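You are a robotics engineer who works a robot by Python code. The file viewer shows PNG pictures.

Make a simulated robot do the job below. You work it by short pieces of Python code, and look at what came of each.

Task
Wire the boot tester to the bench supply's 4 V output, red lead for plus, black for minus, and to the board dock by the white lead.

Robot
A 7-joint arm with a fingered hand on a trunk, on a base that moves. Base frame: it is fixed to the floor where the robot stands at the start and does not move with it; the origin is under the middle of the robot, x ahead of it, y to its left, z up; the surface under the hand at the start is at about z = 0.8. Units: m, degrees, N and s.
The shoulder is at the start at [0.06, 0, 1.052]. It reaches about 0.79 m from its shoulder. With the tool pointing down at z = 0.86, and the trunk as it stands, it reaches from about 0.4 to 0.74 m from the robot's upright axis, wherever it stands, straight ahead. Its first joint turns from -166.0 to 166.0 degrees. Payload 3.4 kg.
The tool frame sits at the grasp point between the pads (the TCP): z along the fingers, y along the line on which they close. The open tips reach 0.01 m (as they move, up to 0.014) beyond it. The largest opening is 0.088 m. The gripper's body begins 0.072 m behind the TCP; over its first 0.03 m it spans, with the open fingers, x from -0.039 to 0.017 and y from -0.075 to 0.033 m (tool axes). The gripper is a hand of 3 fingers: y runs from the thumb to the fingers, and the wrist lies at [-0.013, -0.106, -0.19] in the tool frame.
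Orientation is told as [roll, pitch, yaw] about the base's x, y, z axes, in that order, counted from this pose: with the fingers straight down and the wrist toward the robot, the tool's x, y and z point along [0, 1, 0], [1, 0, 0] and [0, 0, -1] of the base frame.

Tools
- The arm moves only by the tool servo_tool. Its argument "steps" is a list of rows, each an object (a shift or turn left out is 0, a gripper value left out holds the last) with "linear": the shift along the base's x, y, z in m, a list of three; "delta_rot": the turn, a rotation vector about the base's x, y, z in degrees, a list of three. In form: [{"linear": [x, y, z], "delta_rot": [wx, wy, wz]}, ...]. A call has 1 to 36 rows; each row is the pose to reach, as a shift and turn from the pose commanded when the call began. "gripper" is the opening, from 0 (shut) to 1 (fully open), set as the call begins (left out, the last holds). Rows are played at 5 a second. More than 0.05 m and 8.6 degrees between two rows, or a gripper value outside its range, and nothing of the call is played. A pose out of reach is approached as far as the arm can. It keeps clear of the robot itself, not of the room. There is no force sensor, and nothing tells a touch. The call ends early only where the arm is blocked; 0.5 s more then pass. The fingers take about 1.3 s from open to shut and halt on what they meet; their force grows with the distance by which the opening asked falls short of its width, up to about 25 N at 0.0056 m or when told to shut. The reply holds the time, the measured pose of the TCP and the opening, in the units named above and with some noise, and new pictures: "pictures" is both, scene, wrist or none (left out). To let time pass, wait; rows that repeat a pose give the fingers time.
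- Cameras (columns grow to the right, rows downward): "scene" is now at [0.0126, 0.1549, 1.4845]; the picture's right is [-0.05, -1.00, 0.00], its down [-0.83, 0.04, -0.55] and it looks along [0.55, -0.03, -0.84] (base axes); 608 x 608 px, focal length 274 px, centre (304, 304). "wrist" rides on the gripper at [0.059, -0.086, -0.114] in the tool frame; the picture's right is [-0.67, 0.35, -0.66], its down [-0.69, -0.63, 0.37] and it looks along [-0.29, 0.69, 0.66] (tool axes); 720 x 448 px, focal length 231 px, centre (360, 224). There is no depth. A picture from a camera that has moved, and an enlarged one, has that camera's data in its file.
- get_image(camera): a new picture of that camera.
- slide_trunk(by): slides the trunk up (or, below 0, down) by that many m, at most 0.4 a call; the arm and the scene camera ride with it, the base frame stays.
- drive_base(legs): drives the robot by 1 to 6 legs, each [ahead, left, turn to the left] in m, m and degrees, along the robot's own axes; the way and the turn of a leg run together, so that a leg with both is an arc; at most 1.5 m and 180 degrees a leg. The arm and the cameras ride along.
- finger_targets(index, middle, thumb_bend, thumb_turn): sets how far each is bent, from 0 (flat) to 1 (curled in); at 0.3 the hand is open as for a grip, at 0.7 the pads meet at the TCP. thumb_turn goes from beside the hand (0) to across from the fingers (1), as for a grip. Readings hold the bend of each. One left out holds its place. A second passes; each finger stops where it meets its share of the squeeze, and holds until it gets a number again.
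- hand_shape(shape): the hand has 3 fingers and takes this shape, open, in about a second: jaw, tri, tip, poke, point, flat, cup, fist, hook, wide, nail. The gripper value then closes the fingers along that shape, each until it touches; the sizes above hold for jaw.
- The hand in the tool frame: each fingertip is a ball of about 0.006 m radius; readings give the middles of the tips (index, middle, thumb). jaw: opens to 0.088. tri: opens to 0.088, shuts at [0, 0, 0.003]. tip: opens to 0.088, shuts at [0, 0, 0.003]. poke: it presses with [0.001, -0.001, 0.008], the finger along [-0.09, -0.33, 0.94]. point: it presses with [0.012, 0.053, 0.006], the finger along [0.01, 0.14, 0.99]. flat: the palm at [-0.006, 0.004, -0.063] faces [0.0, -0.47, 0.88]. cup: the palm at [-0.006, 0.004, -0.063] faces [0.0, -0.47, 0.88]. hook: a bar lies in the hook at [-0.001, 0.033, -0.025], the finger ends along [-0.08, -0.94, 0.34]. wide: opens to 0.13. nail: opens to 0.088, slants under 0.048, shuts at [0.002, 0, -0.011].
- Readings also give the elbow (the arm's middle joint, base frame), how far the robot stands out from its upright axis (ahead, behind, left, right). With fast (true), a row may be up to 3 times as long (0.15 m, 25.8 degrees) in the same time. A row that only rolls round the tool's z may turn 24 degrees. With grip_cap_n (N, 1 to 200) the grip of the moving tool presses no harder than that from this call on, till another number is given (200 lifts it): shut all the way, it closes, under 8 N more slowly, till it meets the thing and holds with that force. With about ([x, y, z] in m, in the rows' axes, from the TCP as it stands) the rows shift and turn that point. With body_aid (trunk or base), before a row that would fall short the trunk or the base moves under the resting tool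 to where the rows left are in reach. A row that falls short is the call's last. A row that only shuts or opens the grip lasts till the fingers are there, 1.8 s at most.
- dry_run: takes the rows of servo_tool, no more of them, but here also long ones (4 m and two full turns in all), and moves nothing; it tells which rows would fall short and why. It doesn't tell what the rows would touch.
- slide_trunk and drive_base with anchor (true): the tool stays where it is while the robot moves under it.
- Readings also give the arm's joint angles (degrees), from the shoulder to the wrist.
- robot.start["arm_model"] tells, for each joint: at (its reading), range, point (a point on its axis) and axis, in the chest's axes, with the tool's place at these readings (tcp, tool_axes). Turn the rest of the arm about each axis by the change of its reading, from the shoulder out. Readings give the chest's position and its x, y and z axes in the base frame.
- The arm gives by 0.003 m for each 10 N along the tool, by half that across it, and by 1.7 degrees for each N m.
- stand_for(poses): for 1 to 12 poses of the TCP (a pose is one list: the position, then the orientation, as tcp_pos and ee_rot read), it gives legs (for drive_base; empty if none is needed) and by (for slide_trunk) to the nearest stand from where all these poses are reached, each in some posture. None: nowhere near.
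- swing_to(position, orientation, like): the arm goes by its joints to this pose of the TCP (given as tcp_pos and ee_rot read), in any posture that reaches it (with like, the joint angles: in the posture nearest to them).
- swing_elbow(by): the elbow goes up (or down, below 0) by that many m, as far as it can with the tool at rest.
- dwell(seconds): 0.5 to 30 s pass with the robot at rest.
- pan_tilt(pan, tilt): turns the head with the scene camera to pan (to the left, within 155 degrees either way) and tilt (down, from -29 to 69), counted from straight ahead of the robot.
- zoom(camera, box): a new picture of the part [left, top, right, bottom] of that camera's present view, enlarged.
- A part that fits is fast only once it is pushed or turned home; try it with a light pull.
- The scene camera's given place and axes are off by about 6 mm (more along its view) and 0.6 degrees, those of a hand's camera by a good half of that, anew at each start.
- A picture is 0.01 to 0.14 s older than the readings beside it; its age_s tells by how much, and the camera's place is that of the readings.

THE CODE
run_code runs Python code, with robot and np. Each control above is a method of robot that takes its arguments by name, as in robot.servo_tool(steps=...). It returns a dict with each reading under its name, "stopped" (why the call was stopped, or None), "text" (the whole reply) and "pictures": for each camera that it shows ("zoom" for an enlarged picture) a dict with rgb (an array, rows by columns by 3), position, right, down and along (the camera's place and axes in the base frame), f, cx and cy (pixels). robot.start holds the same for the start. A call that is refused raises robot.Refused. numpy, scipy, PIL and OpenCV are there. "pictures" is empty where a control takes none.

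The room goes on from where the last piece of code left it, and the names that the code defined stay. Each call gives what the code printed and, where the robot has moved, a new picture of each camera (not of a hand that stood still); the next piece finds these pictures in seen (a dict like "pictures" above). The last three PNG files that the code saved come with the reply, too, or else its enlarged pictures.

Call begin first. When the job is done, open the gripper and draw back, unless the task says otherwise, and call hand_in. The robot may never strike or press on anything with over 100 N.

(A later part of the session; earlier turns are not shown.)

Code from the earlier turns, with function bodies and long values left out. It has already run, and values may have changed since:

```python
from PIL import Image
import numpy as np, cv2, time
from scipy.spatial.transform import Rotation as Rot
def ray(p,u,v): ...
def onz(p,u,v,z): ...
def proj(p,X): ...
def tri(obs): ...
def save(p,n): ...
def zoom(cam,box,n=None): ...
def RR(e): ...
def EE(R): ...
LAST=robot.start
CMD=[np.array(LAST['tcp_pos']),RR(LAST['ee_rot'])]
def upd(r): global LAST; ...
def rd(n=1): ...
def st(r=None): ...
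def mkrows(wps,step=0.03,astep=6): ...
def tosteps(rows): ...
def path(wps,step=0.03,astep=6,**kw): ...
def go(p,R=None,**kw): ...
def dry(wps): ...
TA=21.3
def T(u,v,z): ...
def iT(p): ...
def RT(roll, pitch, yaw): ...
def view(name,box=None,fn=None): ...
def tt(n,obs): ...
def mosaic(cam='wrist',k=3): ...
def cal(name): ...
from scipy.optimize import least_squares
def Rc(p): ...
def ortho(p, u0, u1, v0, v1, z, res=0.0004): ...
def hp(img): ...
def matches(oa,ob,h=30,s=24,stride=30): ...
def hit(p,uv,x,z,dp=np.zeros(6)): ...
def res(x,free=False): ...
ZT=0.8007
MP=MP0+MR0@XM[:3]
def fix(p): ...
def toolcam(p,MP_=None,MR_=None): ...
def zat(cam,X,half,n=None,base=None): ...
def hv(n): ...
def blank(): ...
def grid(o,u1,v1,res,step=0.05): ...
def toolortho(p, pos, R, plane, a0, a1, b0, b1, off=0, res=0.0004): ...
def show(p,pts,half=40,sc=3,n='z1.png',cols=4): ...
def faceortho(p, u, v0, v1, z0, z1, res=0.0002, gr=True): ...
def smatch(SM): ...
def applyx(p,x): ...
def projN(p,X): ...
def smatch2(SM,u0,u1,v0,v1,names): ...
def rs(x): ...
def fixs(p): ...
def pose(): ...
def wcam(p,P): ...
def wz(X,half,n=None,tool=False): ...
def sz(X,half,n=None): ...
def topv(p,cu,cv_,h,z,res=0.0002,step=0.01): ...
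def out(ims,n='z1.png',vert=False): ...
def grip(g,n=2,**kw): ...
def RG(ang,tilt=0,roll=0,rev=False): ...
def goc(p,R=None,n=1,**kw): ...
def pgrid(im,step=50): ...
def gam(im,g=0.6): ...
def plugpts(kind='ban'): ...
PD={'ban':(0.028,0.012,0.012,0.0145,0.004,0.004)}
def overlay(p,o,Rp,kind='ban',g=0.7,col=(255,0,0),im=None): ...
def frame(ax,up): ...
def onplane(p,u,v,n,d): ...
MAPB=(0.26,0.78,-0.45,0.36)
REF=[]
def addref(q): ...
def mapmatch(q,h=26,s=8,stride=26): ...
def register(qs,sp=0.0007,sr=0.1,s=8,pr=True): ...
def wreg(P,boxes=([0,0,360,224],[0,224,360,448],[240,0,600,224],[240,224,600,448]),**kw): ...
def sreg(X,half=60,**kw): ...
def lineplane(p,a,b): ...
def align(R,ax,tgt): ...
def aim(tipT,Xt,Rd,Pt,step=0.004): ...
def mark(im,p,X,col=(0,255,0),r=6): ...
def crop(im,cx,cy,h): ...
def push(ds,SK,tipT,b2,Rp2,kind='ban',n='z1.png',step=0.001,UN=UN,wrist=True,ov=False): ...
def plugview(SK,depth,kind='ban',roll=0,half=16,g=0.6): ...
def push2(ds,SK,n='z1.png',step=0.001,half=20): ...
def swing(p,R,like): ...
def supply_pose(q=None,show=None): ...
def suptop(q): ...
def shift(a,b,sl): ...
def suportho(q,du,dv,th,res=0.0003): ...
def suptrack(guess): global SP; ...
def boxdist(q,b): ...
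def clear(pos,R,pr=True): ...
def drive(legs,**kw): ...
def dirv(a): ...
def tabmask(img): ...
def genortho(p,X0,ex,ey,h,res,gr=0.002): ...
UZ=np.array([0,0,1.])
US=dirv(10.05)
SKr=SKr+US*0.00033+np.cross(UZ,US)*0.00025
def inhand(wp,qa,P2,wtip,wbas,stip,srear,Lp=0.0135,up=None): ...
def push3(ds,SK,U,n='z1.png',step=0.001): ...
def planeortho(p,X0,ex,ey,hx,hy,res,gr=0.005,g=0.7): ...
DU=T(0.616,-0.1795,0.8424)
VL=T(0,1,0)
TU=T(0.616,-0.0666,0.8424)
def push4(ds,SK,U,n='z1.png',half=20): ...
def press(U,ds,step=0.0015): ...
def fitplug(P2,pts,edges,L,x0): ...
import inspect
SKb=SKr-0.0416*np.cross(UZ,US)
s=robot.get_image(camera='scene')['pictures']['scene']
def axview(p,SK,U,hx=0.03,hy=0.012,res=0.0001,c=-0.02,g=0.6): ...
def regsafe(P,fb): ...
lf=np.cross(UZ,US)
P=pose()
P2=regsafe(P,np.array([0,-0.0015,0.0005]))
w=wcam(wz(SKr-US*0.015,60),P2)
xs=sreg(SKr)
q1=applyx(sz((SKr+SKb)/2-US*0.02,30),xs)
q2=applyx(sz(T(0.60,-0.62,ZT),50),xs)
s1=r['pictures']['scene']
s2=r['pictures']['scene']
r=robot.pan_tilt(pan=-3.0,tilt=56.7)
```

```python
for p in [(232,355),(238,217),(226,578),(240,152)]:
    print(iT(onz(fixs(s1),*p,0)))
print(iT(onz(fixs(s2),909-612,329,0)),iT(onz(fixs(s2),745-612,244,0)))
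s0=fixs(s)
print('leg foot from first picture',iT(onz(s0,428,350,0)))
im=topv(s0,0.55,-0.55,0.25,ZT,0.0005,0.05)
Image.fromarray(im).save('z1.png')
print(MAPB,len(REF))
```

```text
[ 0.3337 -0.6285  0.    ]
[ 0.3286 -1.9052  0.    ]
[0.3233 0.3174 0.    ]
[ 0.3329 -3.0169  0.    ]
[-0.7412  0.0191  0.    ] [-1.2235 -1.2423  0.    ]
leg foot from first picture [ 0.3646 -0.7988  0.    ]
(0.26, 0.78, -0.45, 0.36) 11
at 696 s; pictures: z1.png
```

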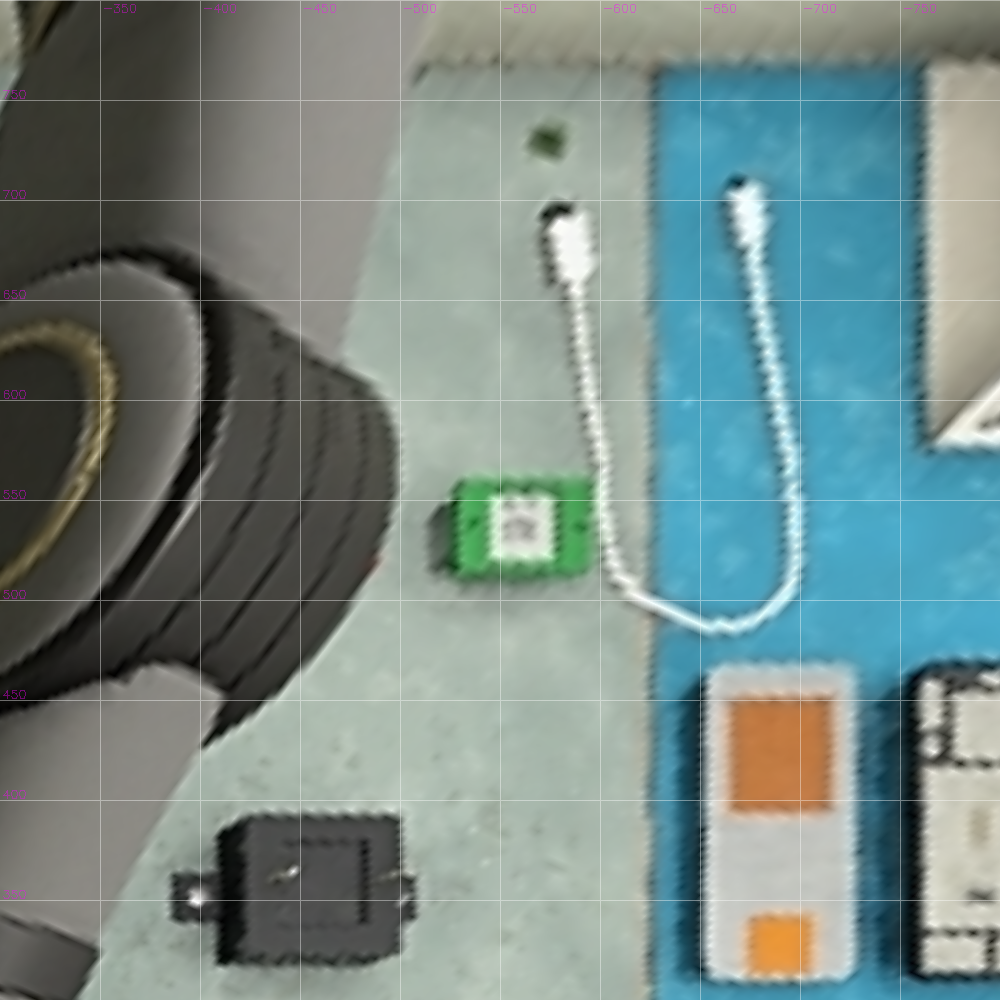

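```python
def onu(p,a,b,u):
    o,d=ray(p,a,b);o,d=iT(o),iT(d);return o+d*(u-o[0])/d[0]
print(onu(fixs(s1),200,277,0.32),onu(fixs(s1),232,355,0.32),onu(s0,466,305,0.32),onu(s0,428,350,0.32))
def driveto(u,v,hb=None,**kw):
    x,y,h=LAST['robot x, y, heading'];d=T(u,v,0)-np.array([x,y,0]);d=Rot.from_euler('z',-h,degrees=True).apply(d)
    return drive([[float(d[0]),float(d[1]),0.0 if hb is None else float(hb+TA-h)]],**kw)
upd(robot.dwell(seconds=0.5))
driveto(-0.02,-0.28)
r=drive([[0,0,float(TA-LAST['robot x, y, heading'][2])]])
print(r['text'])
```

```text
[ 0.32   -0.6545  0.6662] [ 0.32   -0.599   0.0609] [ 0.32   -0.6207  0.6582] [ 0.32   -0.6548  0.2277]
base [ 0.0016  0.0019 -0.    ] -> [ 0.0845 -0.2751 -0.1   ] [-0.0212 -0.287   0.    ]
base [ 0.0845 -0.2749 -0.1   ] -> [ 0.0841 -0.2774 21.4   ] [-0.0224 -0.289   0.    ]
time_s: 701.0
tcp_pos: [0.4167, 0.1043, 1.0296]
ee_rot: [-0.3, 10.0, 42.7]
gripper_width: 0.0143
shape: jaw
bend: [0.63, 0.63, 0.64, 1.0]
fingertips: [[0.0047, 0.0145, 0.0026], [-0.0086, 0.0133, 0.0042], [-0.0007, -0.0131, 0.0032]]
joint angles: [-23.7, 8.8, 7.2, 100.4, -7.6, 44.6, 13.4]
elbow: [0.1872, -0.1966, 1.3077]
trunk travel left (down, up): [-0.526, 0.064]
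robot x, y, heading: [0.0841, -0.2774, 21.4]
stands out: [0.5, 0.275, 0.277, 0.277]
chest position: [0.0822, -0.2724, 1.0534]
chest axes: [[0.9309, 0.3653, 0.0005], [-0.3653, 0.9309, -0.0009], [-0.0008, 0.0006, 1.0]]
head pan, tilt: [-2.9, 56.7]
at 702 s; pictures: scene, wrist
```

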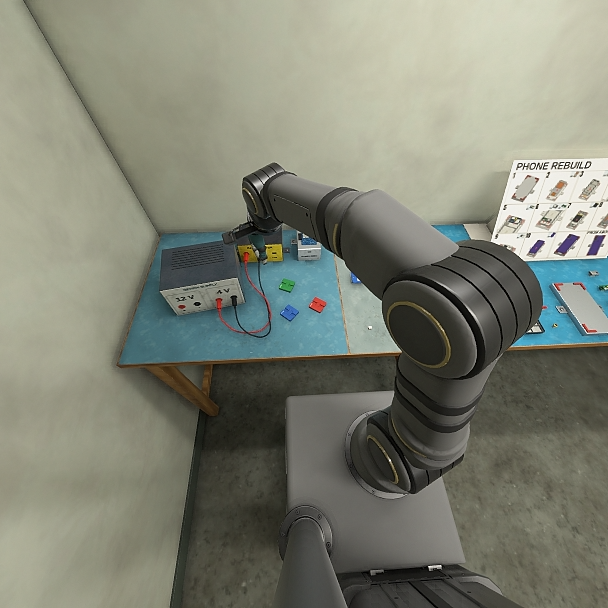

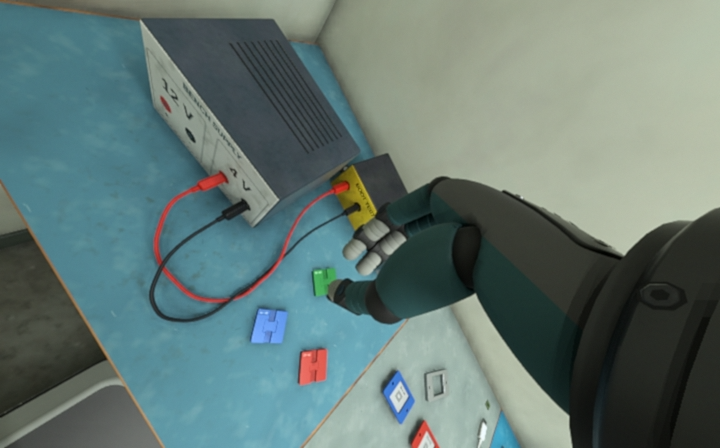

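```python
Rv=RT(0,-55,0);pv=T(0.585,-0.175,0.935)
print(np.round(iT(Rv[:,2]),2),iT(pv+Rv@MP),iT(pv+Rv@np.array([-0.013,-0.106,-0.19])))
print(clear(pv,Rv,False))
wps=[(T(0.55,-0.20,1.03),RT(0,-25,0)),(T(0.585,-0.175,0.99),Rv),(pv,Rv)]
print(dry(wps))
```

```text
[ 0.82 -0.   -0.57] [ 0.4508 -0.1178  0.932 ] [ 0.3686 -0.188   0.9571]
{'reach': 0.357}
every row is in reach
fingertips at the last pose, as now bent (base frame): [[0.616, 0.057, 0.945], [0.622, 0.044, 0.943], [0.603, 0.047, 0.922]]
at 702 s; pictures: scene, wrist
```

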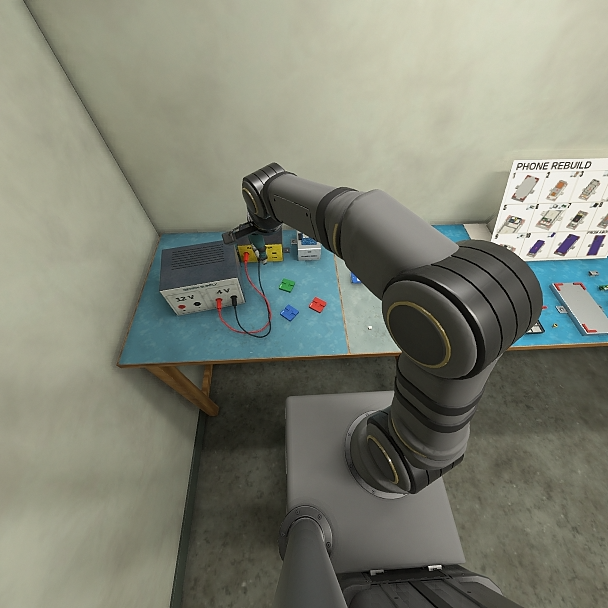

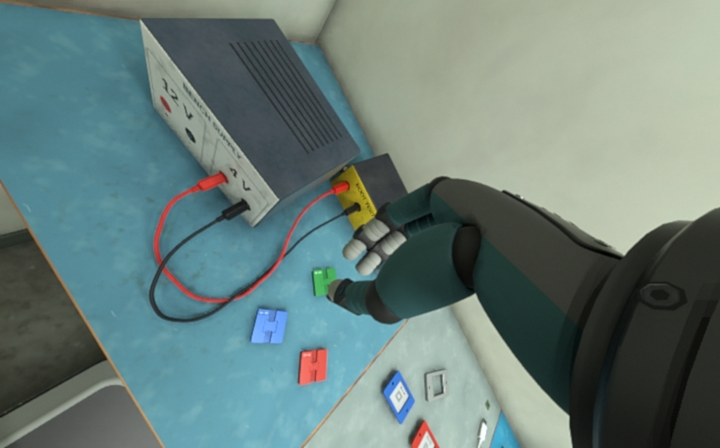

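```python
path(wps);st()
P=pose();P2=wreg(P,sp=0.002,sr=0.2)
wA=wcam(wz(TU,20),P2);wC=wcam(wz(DU,20),P2)
out([gam(wA['rgb'],0.7),gam(wC['rgb'],0.7)])
out([genortho(wA,TU,-VL,UZ,0.015,0.00005),genortho(wC,DU,-VL,UZ,0.015,0.00005)],'z2.png')
V1=(wA,wC)
```

```text
t 705.1 tcp [0.6104, 0.0475, 0.9355] rot [-0.2, -54.9, 21.5] w 0.0143 q [-13.9, 39.9, 2.1, 117.5, -163.4, 70.6, 172.3] elb [0.2987, -0.14, 1.2314]
register n 57 dp mm [-1.18  0.54  0.58] dr [ 0.085  0.101 -0.13 ] res mm 0.1
at 706 s; pictures: scene, wrist, z1.png, z2.png
```

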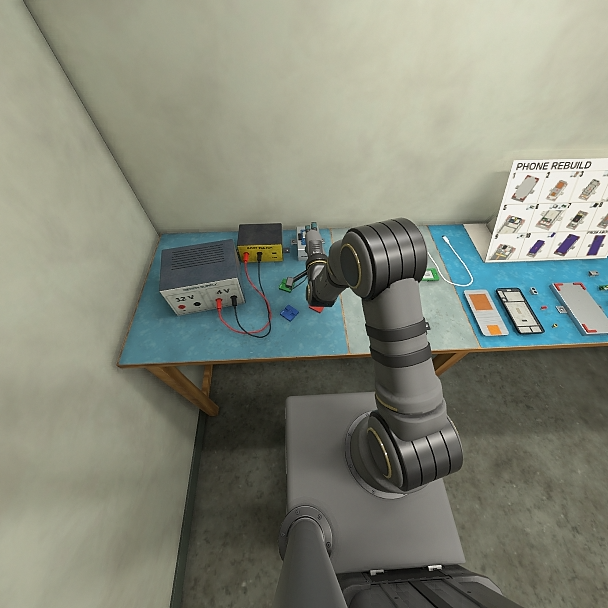

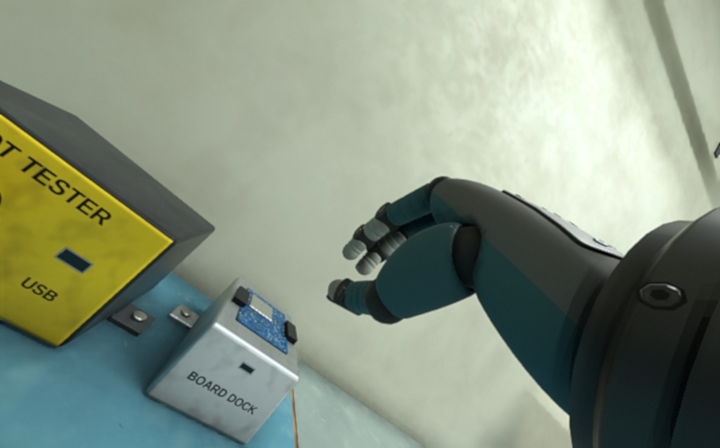

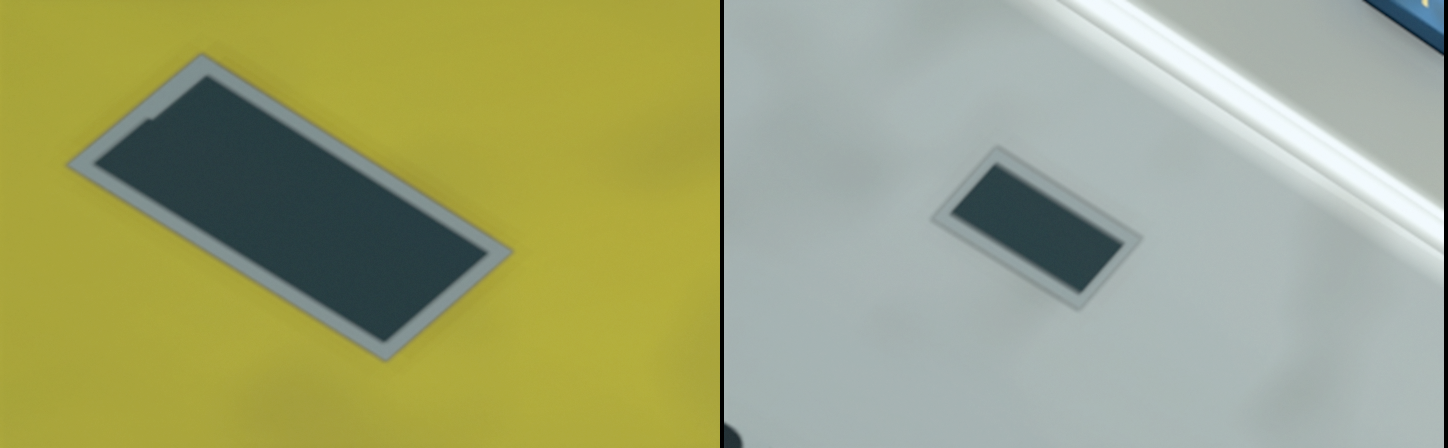

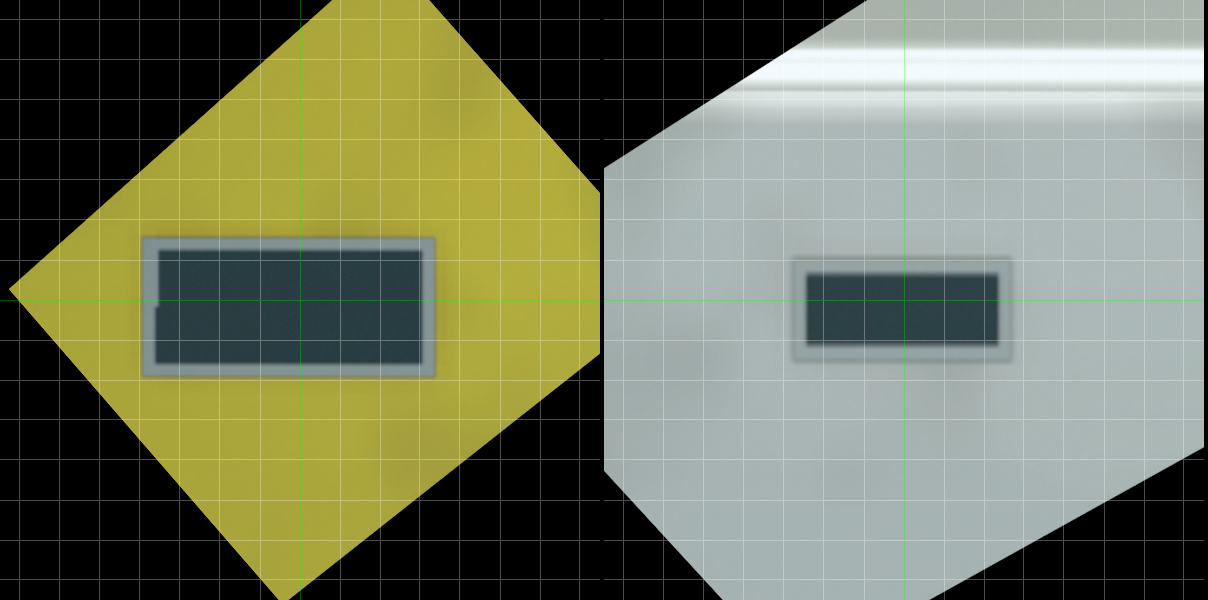

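```python
def enh(im,lo,hi): return np.clip((im.astype(float)-lo)/(hi-lo)*255,0,255).astype(np.uint8)
a=enh(wA['rgb'],5,45)
go(T(0.585,-0.10,0.935),step=0.02);P=pose();P2=wreg(P,sp=0.002,sr=0.2)
wA2=wcam(wz(TU,20),P2);wC2=wcam(wz(DU,20),P2)
out([a,enh(wA2['rgb'],5,45)])
out([genortho(wA2,TU,-VL,UZ,0.015,0.00005),genortho(wC2,DU,-VL,UZ,0.015,0.00005)],'z2.png');st()
```

```text
register: too few 1
t 707.4 tcp [0.5816, 0.1191, 0.9325] rot [-0.3, -54.9, 21.5] w 0.0143 q [-20.5, 43.4, 7.4, 110.8, -152.6, 70.7, 163.6] elb [0.2905, -0.1097, 1.2191]
at 707 s; pictures: scene, wrist, z1.png, z2.png
```

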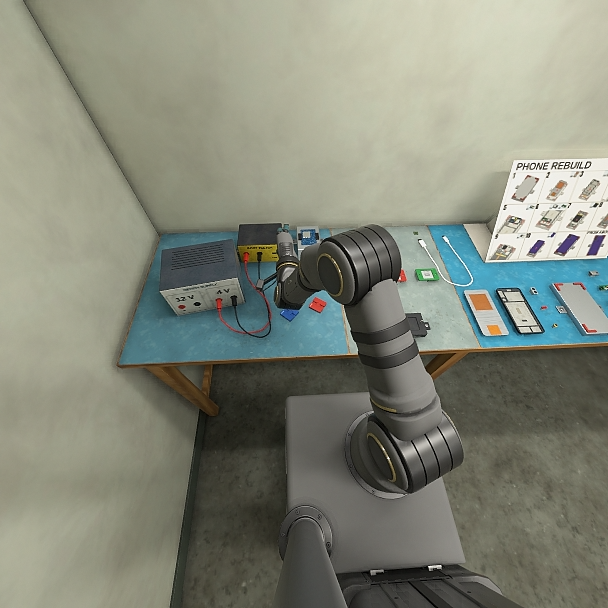

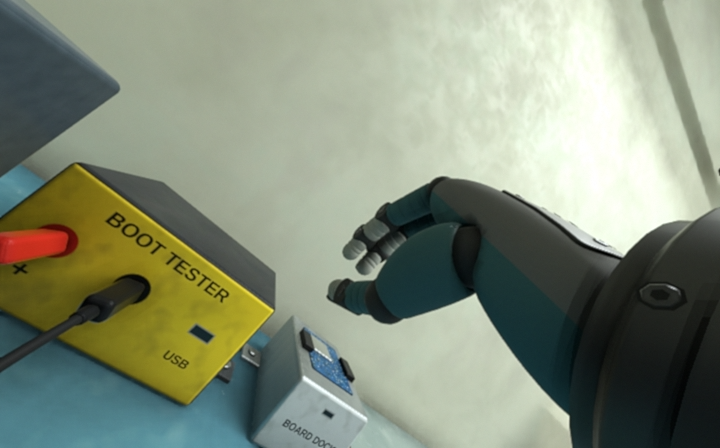

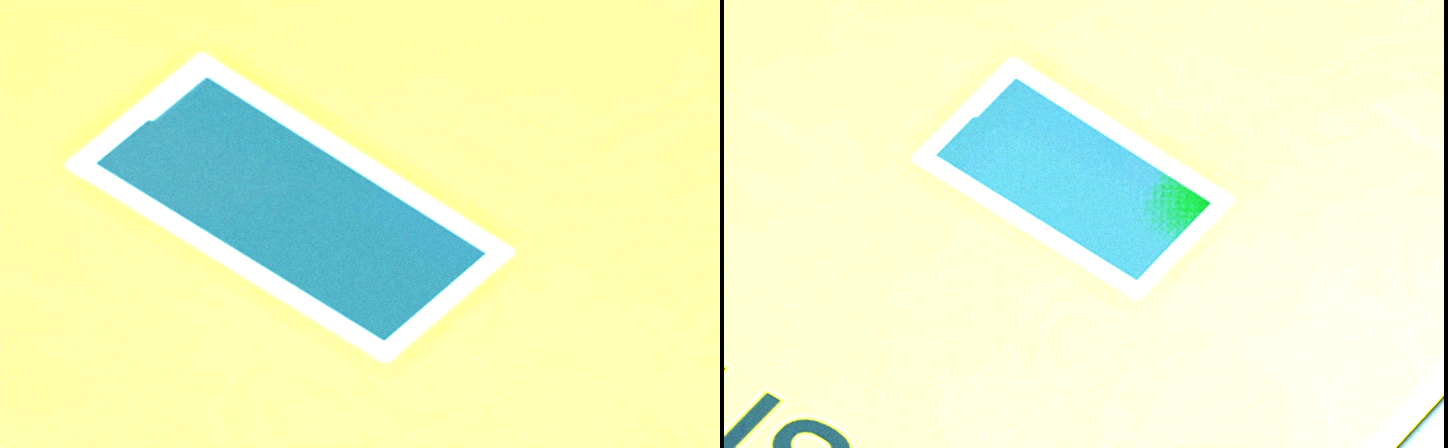

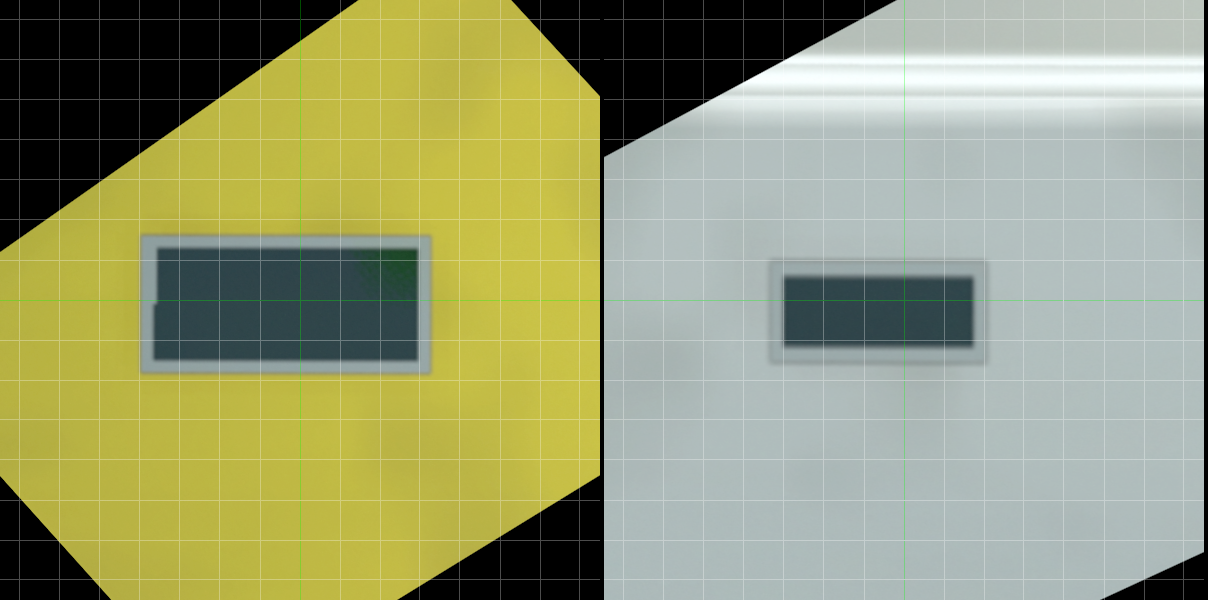

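```python
path([(T(0.56,-0.15,1.03),Rv)])
swing(T(0.42,-0.40,1.12),RT(0,0,-20),[20,15,20,90,5,60,0])
r=driveto(0.04,-0.32,0);print(r['text'])
```

```text
t 712.6 tcp [0.5374, -0.2211, 1.12] rot [-0.3, 0.0, 1.3] w 0.0142 q [21.8, -11.7, 3.0, 108.8, -0.6, 46.0, 1.6] elb [0.12, -0.2482, 1.3126]
base [ 0.0841 -0.2774 21.4   ] -> [ 0.1513 -0.2768 21.6   ] [ 0.0404 -0.3129  0.    ]
time_s: 713.7
tcp_pos: [0.6039, -0.2268, 1.1205]
ee_rot: [-0.3, -0.2, 1.2]
gripper_width: 0.0142
shape: jaw
bend: [0.63, 0.63, 0.64, 1.0]
fingertips: [[0.0047, 0.0145, 0.0026], [-0.0092, 0.0133, 0.0039], [-0.0007, -0.0131, 0.0032]]
joint angles: [21.8, -11.7, 3.1, 108.7, -0.7, 46.0, 1.7]
elbow: [0.1903, -0.2564, 1.3109]
trunk travel left (down, up): [-0.525, 0.065]
robot x, y, heading: [0.1513, -0.2768, 21.6]
stands out: [0.482, 0.279, 0.278, 0.272]
chest position: [0.1501, -0.2787, 1.0519]
chest axes: [[0.9317, 0.3632, 0.0014], [-0.3631, 0.9317, -0.0008], [-0.0016, 0.0003, 1.0]]
head pan, tilt: [-2.9, 56.7]
at 714 s; pictures: scene, wrist
```

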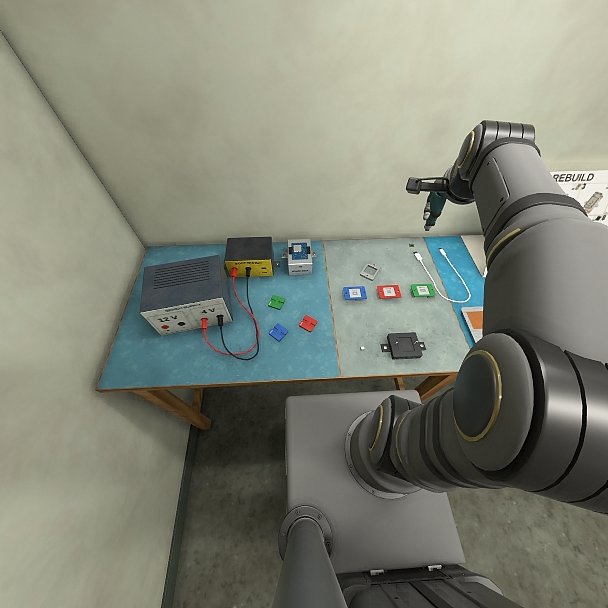

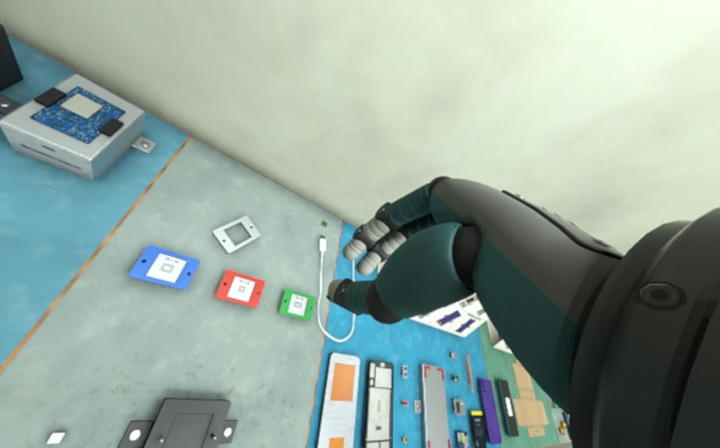

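```python
xs=register([sz(T(0.55,-0.2,ZT),70)],sp=0.003,sr=0.2)
qA=applyx(sz(T(0.675,-0.583,ZT),16),xs);qC=applyx(sz(T(0.695,-0.672,ZT),16),xs)
qT=applyx(sz(TU,16),xs);qD=applyx(sz(DU,16),xs)
G0=applyx(sz(T(0.55,-0.48,ZT),90),xs);B0=applyx(sz(T(0.50,-0.12,ZT),70),xs)
out([topv(qA,0.675,-0.583,0.03,ZT+0.004,0.0001,0.005),topv(qC,0.695,-0.672,0.03,ZT+0.003,0.0001,0.005)])
out([genortho(qT,TU,-VL,UZ,0.015,0.00005),genortho(qD,DU,-VL,UZ,0.015,0.00005)],'z2.png')
Image.fromarray(topv(G0,0.55,-0.50,0.23,ZT,0.0005,0.05)).save('z3.png')
```

```text
register n 331 dp mm [-0.21  0.71 -0.43] dr [ 0.019 -0.024  0.014] res mm 0.056
at 714 s; pictures: z1.png, z2.png, z3.png
```

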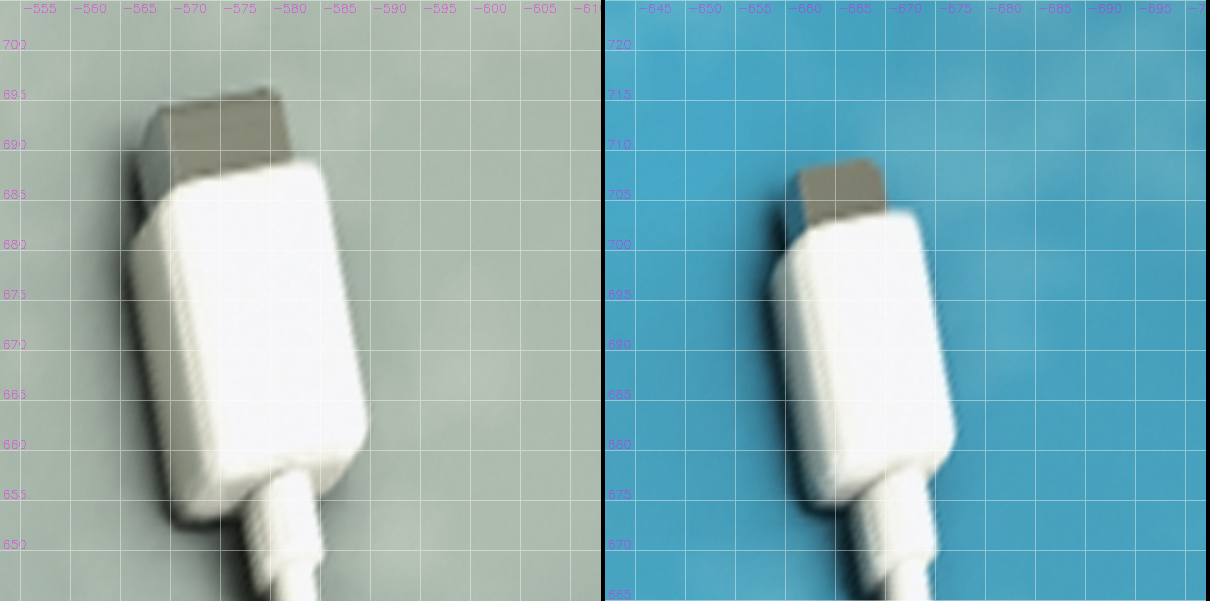

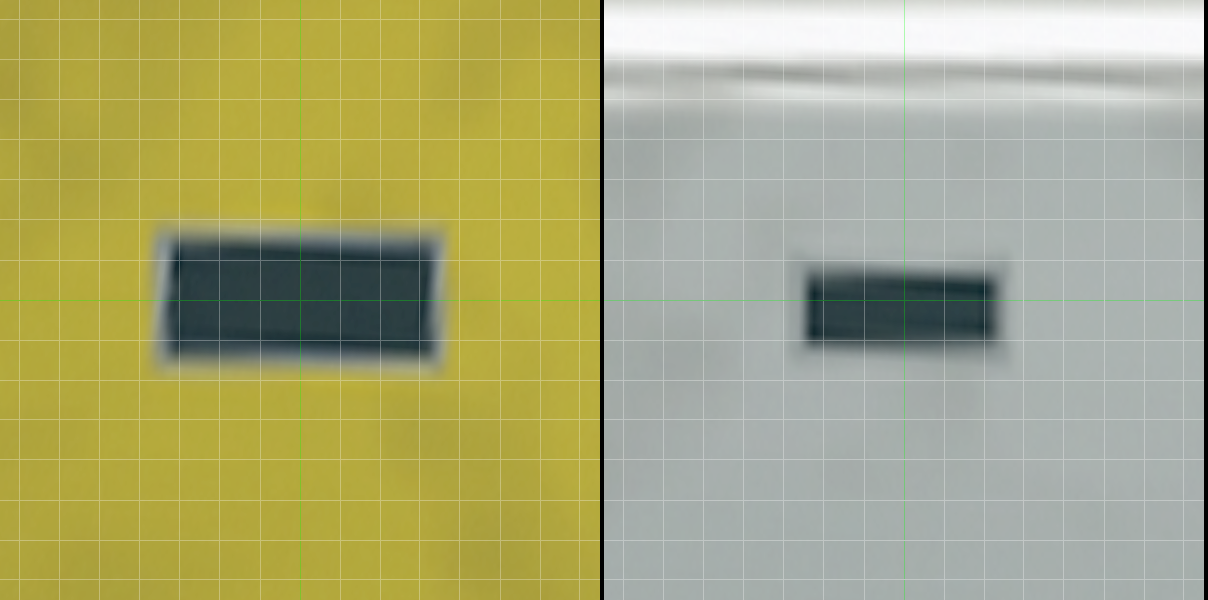

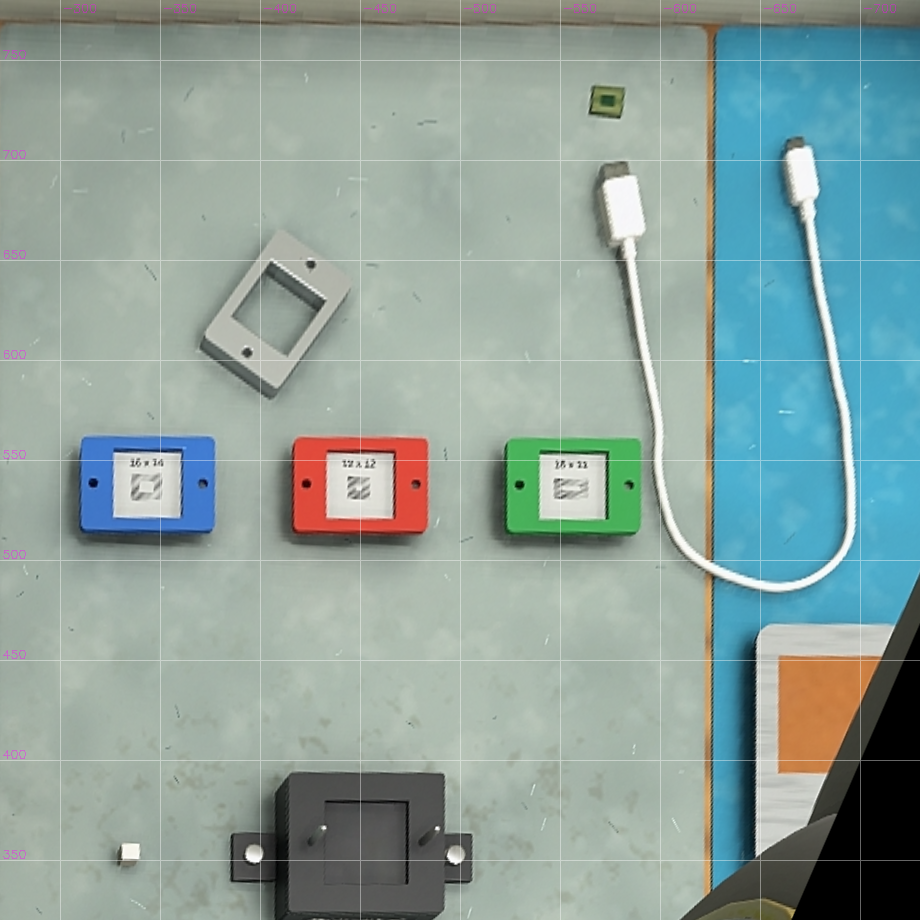

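```python
PD['A']=(0.030,0.016,0.008,0.009,0.012,0.0045);PD['C']=(0.026,0.012,0.0065,0.0065,0.0083,0.0025)
cA=T(0.6694,-0.577,ZT+0.004);aA=10.0
Rg=RG(aA,10,0,True);pg=cA+UZ*0.004
print(clear(pg,Rg,False))
wps=[(T(0.55,-0.52,1.0),RG(aA+40,10,0,True)),(pg+UZ*0.10-dirv(aA)*0.03,Rg),(pg+UZ*0.05-dirv(aA)*0.01,Rg)]
print(dry(wps+[(pg,Rg)]))
```

```text
{'bwall': (0.049, 'cam'), 'reach': 0.536}
every row is in reach
fingertips at the last pose, as now bent (base frame): [[0.845, -0.304, 0.807], [0.833, -0.31, 0.803], [0.827, -0.282, 0.806]]
at 714 s; pictures: scene, wrist
```

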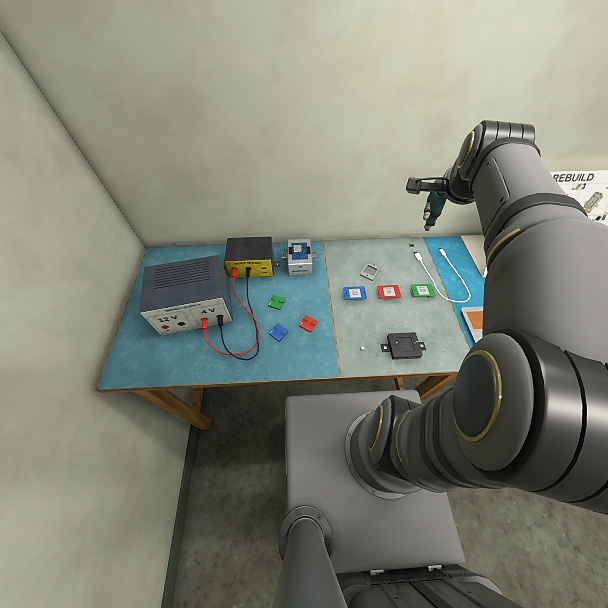

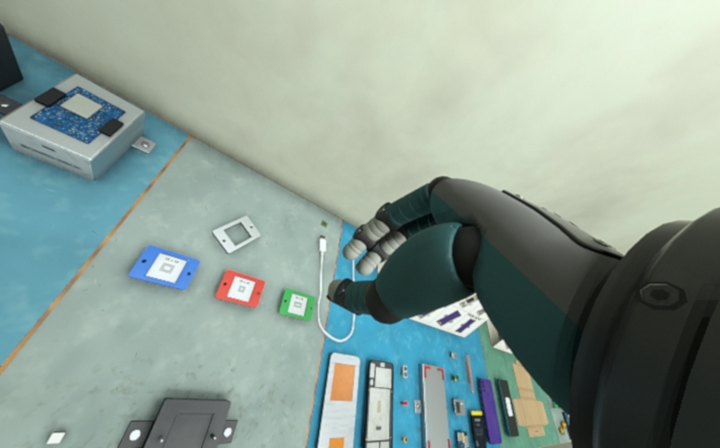

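```python
driveto(0.07,-0.325)
Rg=RG(aA,2,0,True);pg=cA+UZ*0.005-dirv(aA)*0.002
print(clear(pg,Rg,False))
wps=[(T(0.57,-0.52,1.0),RG(aA+40,5,0,True)),(pg+UZ*0.10-dirv(aA)*0.03,Rg),(pg+UZ*0.04-dirv(aA)*0.005,Rg)]
print(dry(wps+[(pg,Rg)]))
path(wps,gripper=0.3,grip_cap_n=9);st()
P=pose();w=wcam(wz(cA,55),P)
out([gam(w['rgb'],1.0),topv(w,0.675,-0.583,0.03,ZT+0.008,0.0001,0.005)])
```

```text
base [ 0.1513 -0.2768 21.6   ] -> [ 0.1849 -0.2847 21.3   ] [ 0.0689 -0.3324  0.    ]
{'bwall': (0.034, 'cam'), 'reach': 0.524}
every row is in reach
fingertips at the last pose, as now bent (base frame): [[0.842, -0.305, 0.807], [0.83, -0.311, 0.806], [0.823, -0.284, 0.807]]
t 719.3 tcp [0.8254, -0.299, 0.8506] rot [2.0, 0.1, -58.8] w 0.0245 q [7.4, 56.3, -16.4, 66.1, -27.7, 44.1, 83.9] elb [0.4679, -0.2084, 1.1733]
at 720 s; pictures: scene, wrist, z1.png
```

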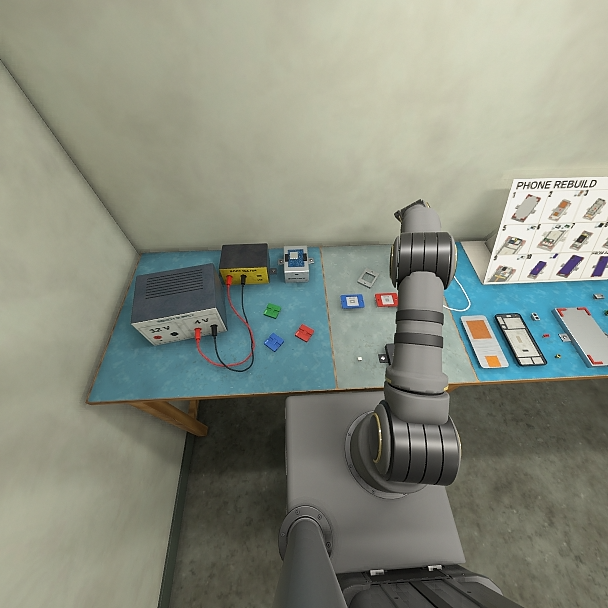

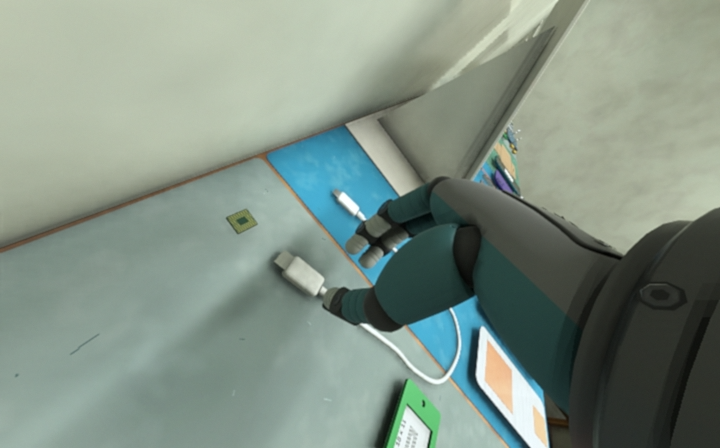

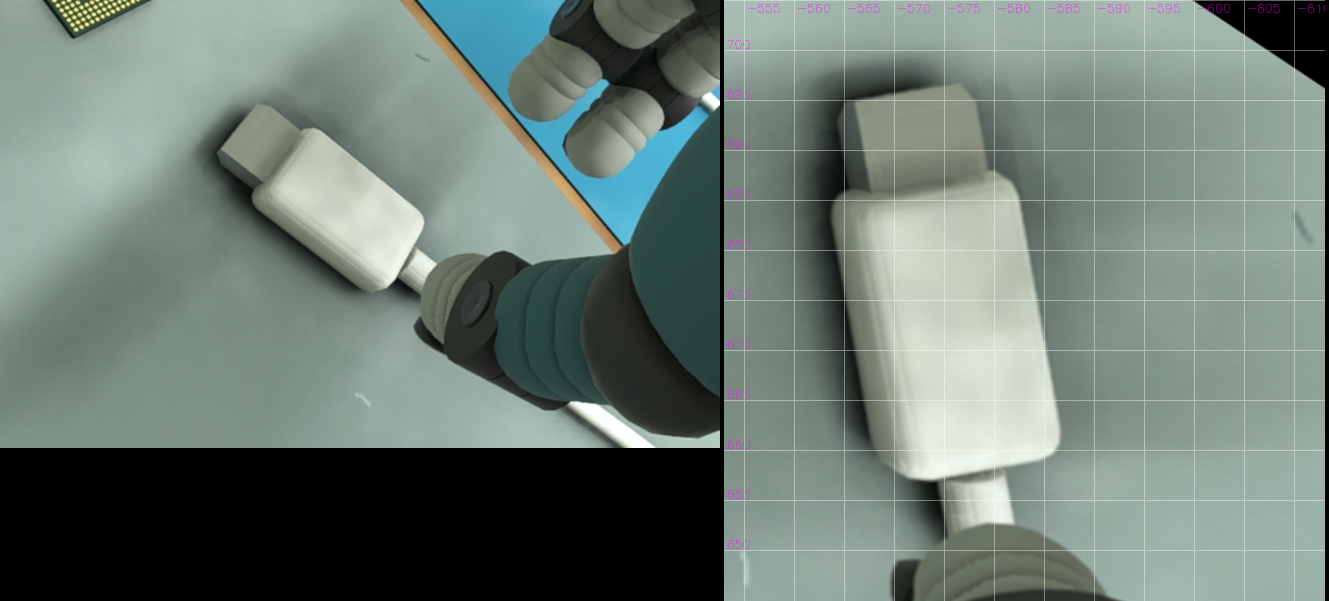

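```python
w1=wcam(wz(cA+dirv(aA)*0.004,26),P)
out([pgrid(gam(w1['rgb'],0.9)) if False else gam(w1['rgb'],0.9),qA['rgb']])
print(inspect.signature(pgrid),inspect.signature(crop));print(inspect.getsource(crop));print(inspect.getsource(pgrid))
```

```text
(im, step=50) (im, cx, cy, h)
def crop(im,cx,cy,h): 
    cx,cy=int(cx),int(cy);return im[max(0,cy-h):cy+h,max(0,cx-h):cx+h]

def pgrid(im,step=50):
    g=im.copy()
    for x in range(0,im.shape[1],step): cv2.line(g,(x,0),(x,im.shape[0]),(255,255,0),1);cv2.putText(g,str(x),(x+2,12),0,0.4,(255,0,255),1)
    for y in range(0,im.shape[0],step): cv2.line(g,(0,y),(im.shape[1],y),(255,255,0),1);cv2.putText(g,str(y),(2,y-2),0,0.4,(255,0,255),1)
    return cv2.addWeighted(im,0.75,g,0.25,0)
at 720 s; pictures: z1.png
```

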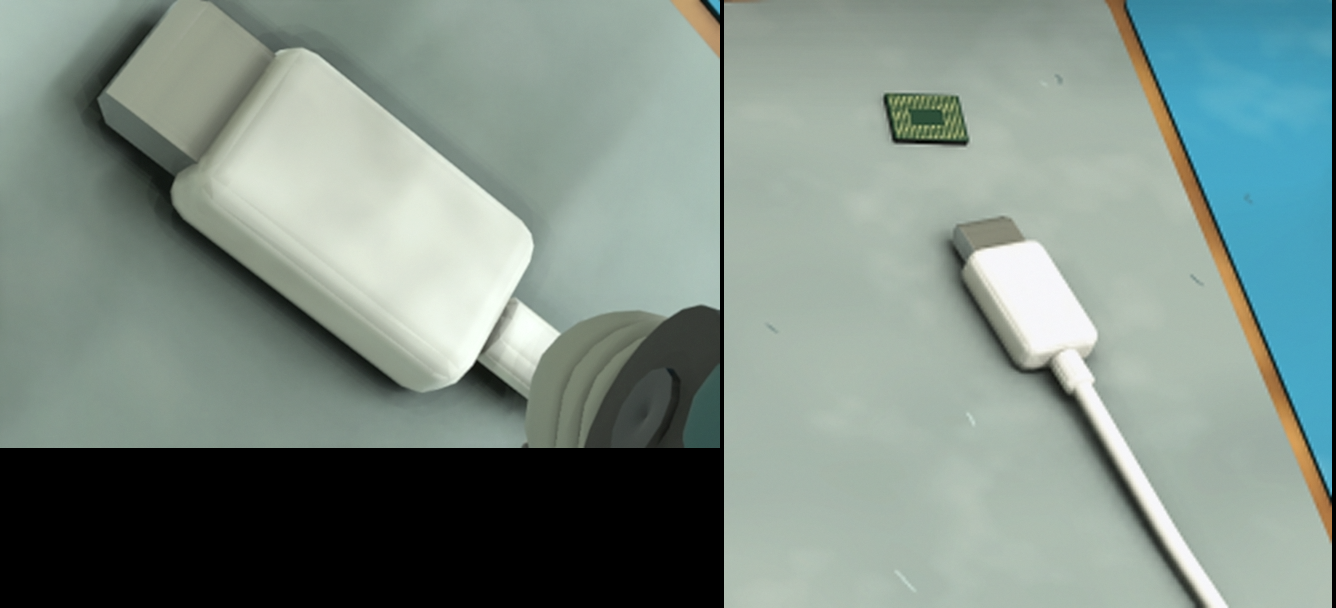

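```python
w2=wcam(wz(cA+dirv(aA)*0.023,16),P)
cC=T(0.687,-0.667,ZT+0.00325)
w3=wcam(wz(cC+dirv(9)*0.004,18),P)
out([enh(w2['rgb'],40,190),gam(w3['rgb'],0.9)])
print(iT(w2['position']))
```

```text
[ 0.6997 -0.4911  0.9612]
at 720 s; pictures: z1.png
```

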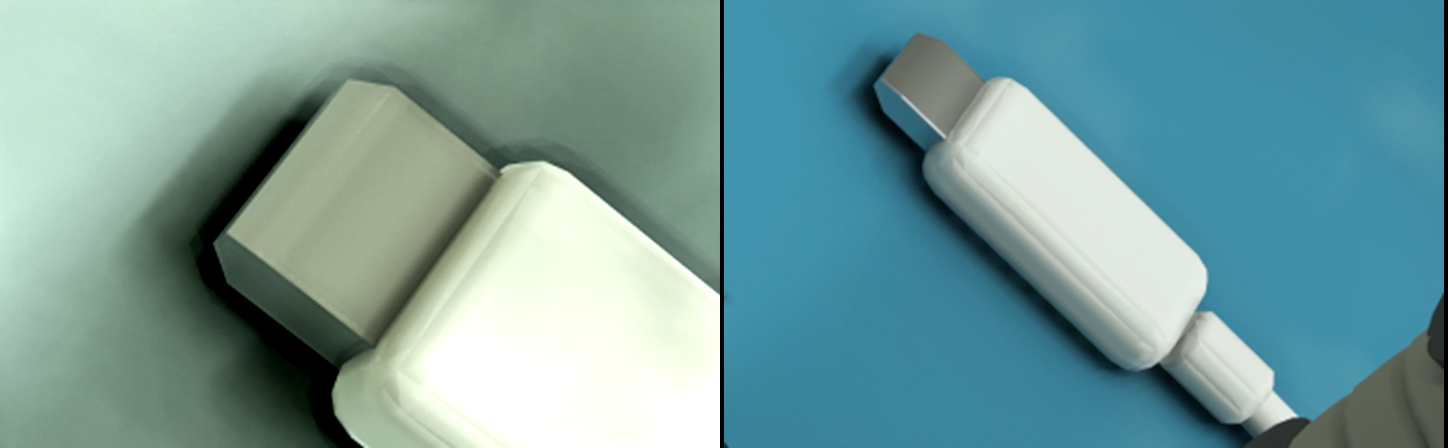

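```python
def shellpts(Lp,pw,ph,cl,ci,cz=None):
    cz=ci if cz is None else cz;d={}
    for sy,ny in ((1,'L'),(-1,'R')):
        for sz_,nz in ((1,'T'),(-1,'B')):
            d['n'+nz+ny]=np.array([Lp,sy*(pw/2-ci),sz_*(ph/2-cz)]);d['c'+nz+ny]=np.array([Lp-cl,sy*pw/2,sz_*ph/2]);d['b'+nz+ny]=np.array([0,sy*pw/2,sz_*ph/2])
    return d
obsA={'nTL':(228,233),'nTR':(350,80),'nBL':(214,243),'cTR':(394,86),'cBL':(228,281),'bTL':(375,345),'bTR':(500,174)}
def f(x):
    S_=shellpts(x[3],x[6],x[7],x[4],x[5]);R=frame(dirv(x[2]),UZ);o=T(x[0],x[1],ZT+0.004)
    return np.r_[np.concatenate([proj(w2,o+R@S_[k])-v for k,v in obsA.items()]),(x[7]-0.0045)*5000]
z=least_squares(f,[0.686,-0.574,10,0.009,0.002,0.001,0.012,0.0045],x_scale=[1e-3,1e-3,1,1e-3,1e-3,1e-3,1e-3,1e-3]);print(np.round(z.x*1000,2),np.round(z.fun,1));xa=z.x
obsC={'nTL':(881-724,76),'nTR':(917-724,33),'nBL':(874-724,86),'cTR':(946-724,42),'cBL':(883-724,110),'bTL':(945-724,138),'bTR':(985-724,82)}
def f(x):
    S_=shellpts(x[3],x[6],x[7],x[4],x[5],x[8]);R=frame(dirv(x[2]),UZ);o=T(x[0],x[1],ZT+0.00325)
    return np.r_[np.concatenate([proj(w3,o+R@S_[k])-v for k,v in obsC.items()]),(x[7]-0.0025)*5000]
z=least_squares(f,[0.70,-0.664,9,0.0065,0.002,0.001,0.0083,0.0025,0.0005],x_scale=[1e-3,1e-3,1,1e-3,1e-3,1e-3,1e-3,1e-3,1e-3]);print(np.round(z.x*1000,2),np.round(z.fun,1));xc=z.x
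```

```text
[  686.63  -574.56 10652.73     9.18     1.89     0.76    12.03     4.  ] [ 3.7 -3.3 -0.1 -0.8 -1.   0.6 -1.7  0.8  0.4  0.9 -1.4  3.2 -0.  -1.3
 -2.5]
[ 703.02 -664.5  9642.8     6.73    2.04    0.71    8.16    2.59    0.69] [ 0.8  1.   0.7 -0.4 -0.5 -1.7 -1.6 -0.3  0.5  1.4 -0.7 -0.6  0.8  0.6
  0.4]
at 720 s; pictures: none, as the robot has not moved
```

```python
SH={'A':(0.0092,0.012,0.0045,0.002,0.00075),'C':(0.0067,0.0082,0.0025,0.002,0.0007)}
BD={'A':(0.030,0.016,0.008,0.002),'C':(0.026,0.012,0.0065,0.002)}
_sph=np.array([[np.cos(a)*np.cos(b),np.cos(a)*np.sin(b),np.sin(a)] for a in np.radians(np.arange(-90,91,22.5)) for b in np.radians(np.arange(0,360,22.5))])
def bodypts(k):
    L,w,h,r=BD[k];c=np.array([[x,y,z] for x in (-r,-L+r) for y in (w/2-r,r-w/2) for z in (h/2-r,r-h/2)])
    return (c[:,None]+_sph[None]*r).reshape(-1,3)
def ov(p,o,R,k,g=0.9,col=(255,0,0),im=None):
    im=np.ascontiguousarray(gam(p['rgb'],g) if im is None else im)
    I=lambda a:tuple(int(x) for x in np.round((a-0.5)*16))
    h=cv2.convexHull(projN(p,bodypts(k)@R.T+o).astype(np.float32))[:,0]
    for i in range(len(h)): cv2.line(im,I(h[i]),I(h[(i+1)%len(h)]),col,1,cv2.LINE_AA,4)
    S_={n:proj(p,o+R@v) for n,v in shellpts(*SH[k]).items()};cs=['TL','TR','BR','BL']
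    for i,c in enumerate(cs):
        for a,b in (('n'+c,'c'+c),('c'+c,'b'+c),('n'+c,'n'+cs[(i+1)%4])): cv2.line(im,I(S_[a]),I(S_[b]),col,1,cv2.LINE_AA,4)
    cv2.line(im,I(proj(p,o+R@np.array([-BD[k][0],0,0]))),I(proj(p,o+R@np.array([-BD[k][0]-0.009,0,0]))),col,1,cv2.LINE_AA,4)
    return im
oA=T(xa[0],xa[1],ZT+0.004);RA=frame(dirv(xa[2]),UZ);oC=T(xc[0],xc[1],ZT+0.00325);RC=frame(dirv(xc[2]),UZ)
out([ov(w1,oA,RA,'A'),ov(w3,oC,RC,'C')])
```

```text
at 720 s; pictures: z1.png
```

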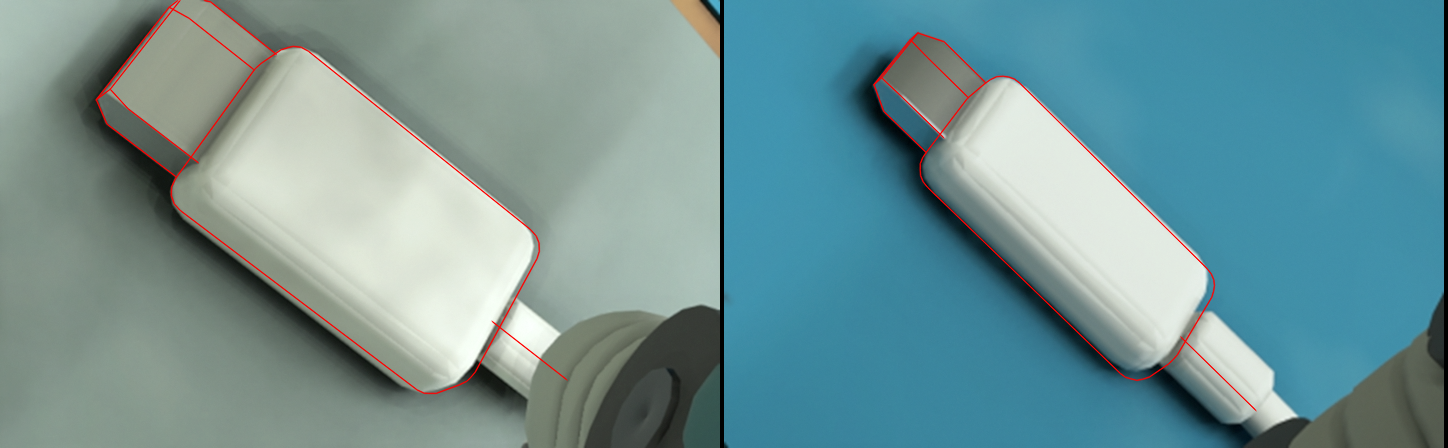

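```python
BD['A']=(0.0294,0.0163,0.0083,0.002);BD['C']=(0.025,0.0116,0.0065,0.002)
aA=10.4;Rg=RG(aA,2,0,True)
def tablefit(w,k,o,R):
    return o,R
Xg=oA-dirv(aA)*0.0155;Xg[2]=ZT+0.0095
g0=np.array([0,-0.0008,0])
aim(g0,Xg+UZ*0.010,Rg,P,step=0.012)
P=pose();w=wcam(wz(oA-dirv(aA)*0.010,40),P)
print(iT(P[0]-CMD[0]),LAST['fingertips'])
im=ov(w,oA,RA,'A')
for t in LAST['fingertips']: mark(im,w,P[0]+P[1]@np.array(t))
out([im,topv(w,0.675,-0.577,0.025,ZT+0.008,0.0001,0.005)])
```

```text
[-0.0009 -0.      0.0022] [[0.0044, 0.019, 0.0032], [-0.0089, 0.0192, 0.0047], [-0.0005, -0.0202, 0.003]]
at 722 s; pictures: scene, wrist, z1.png
```

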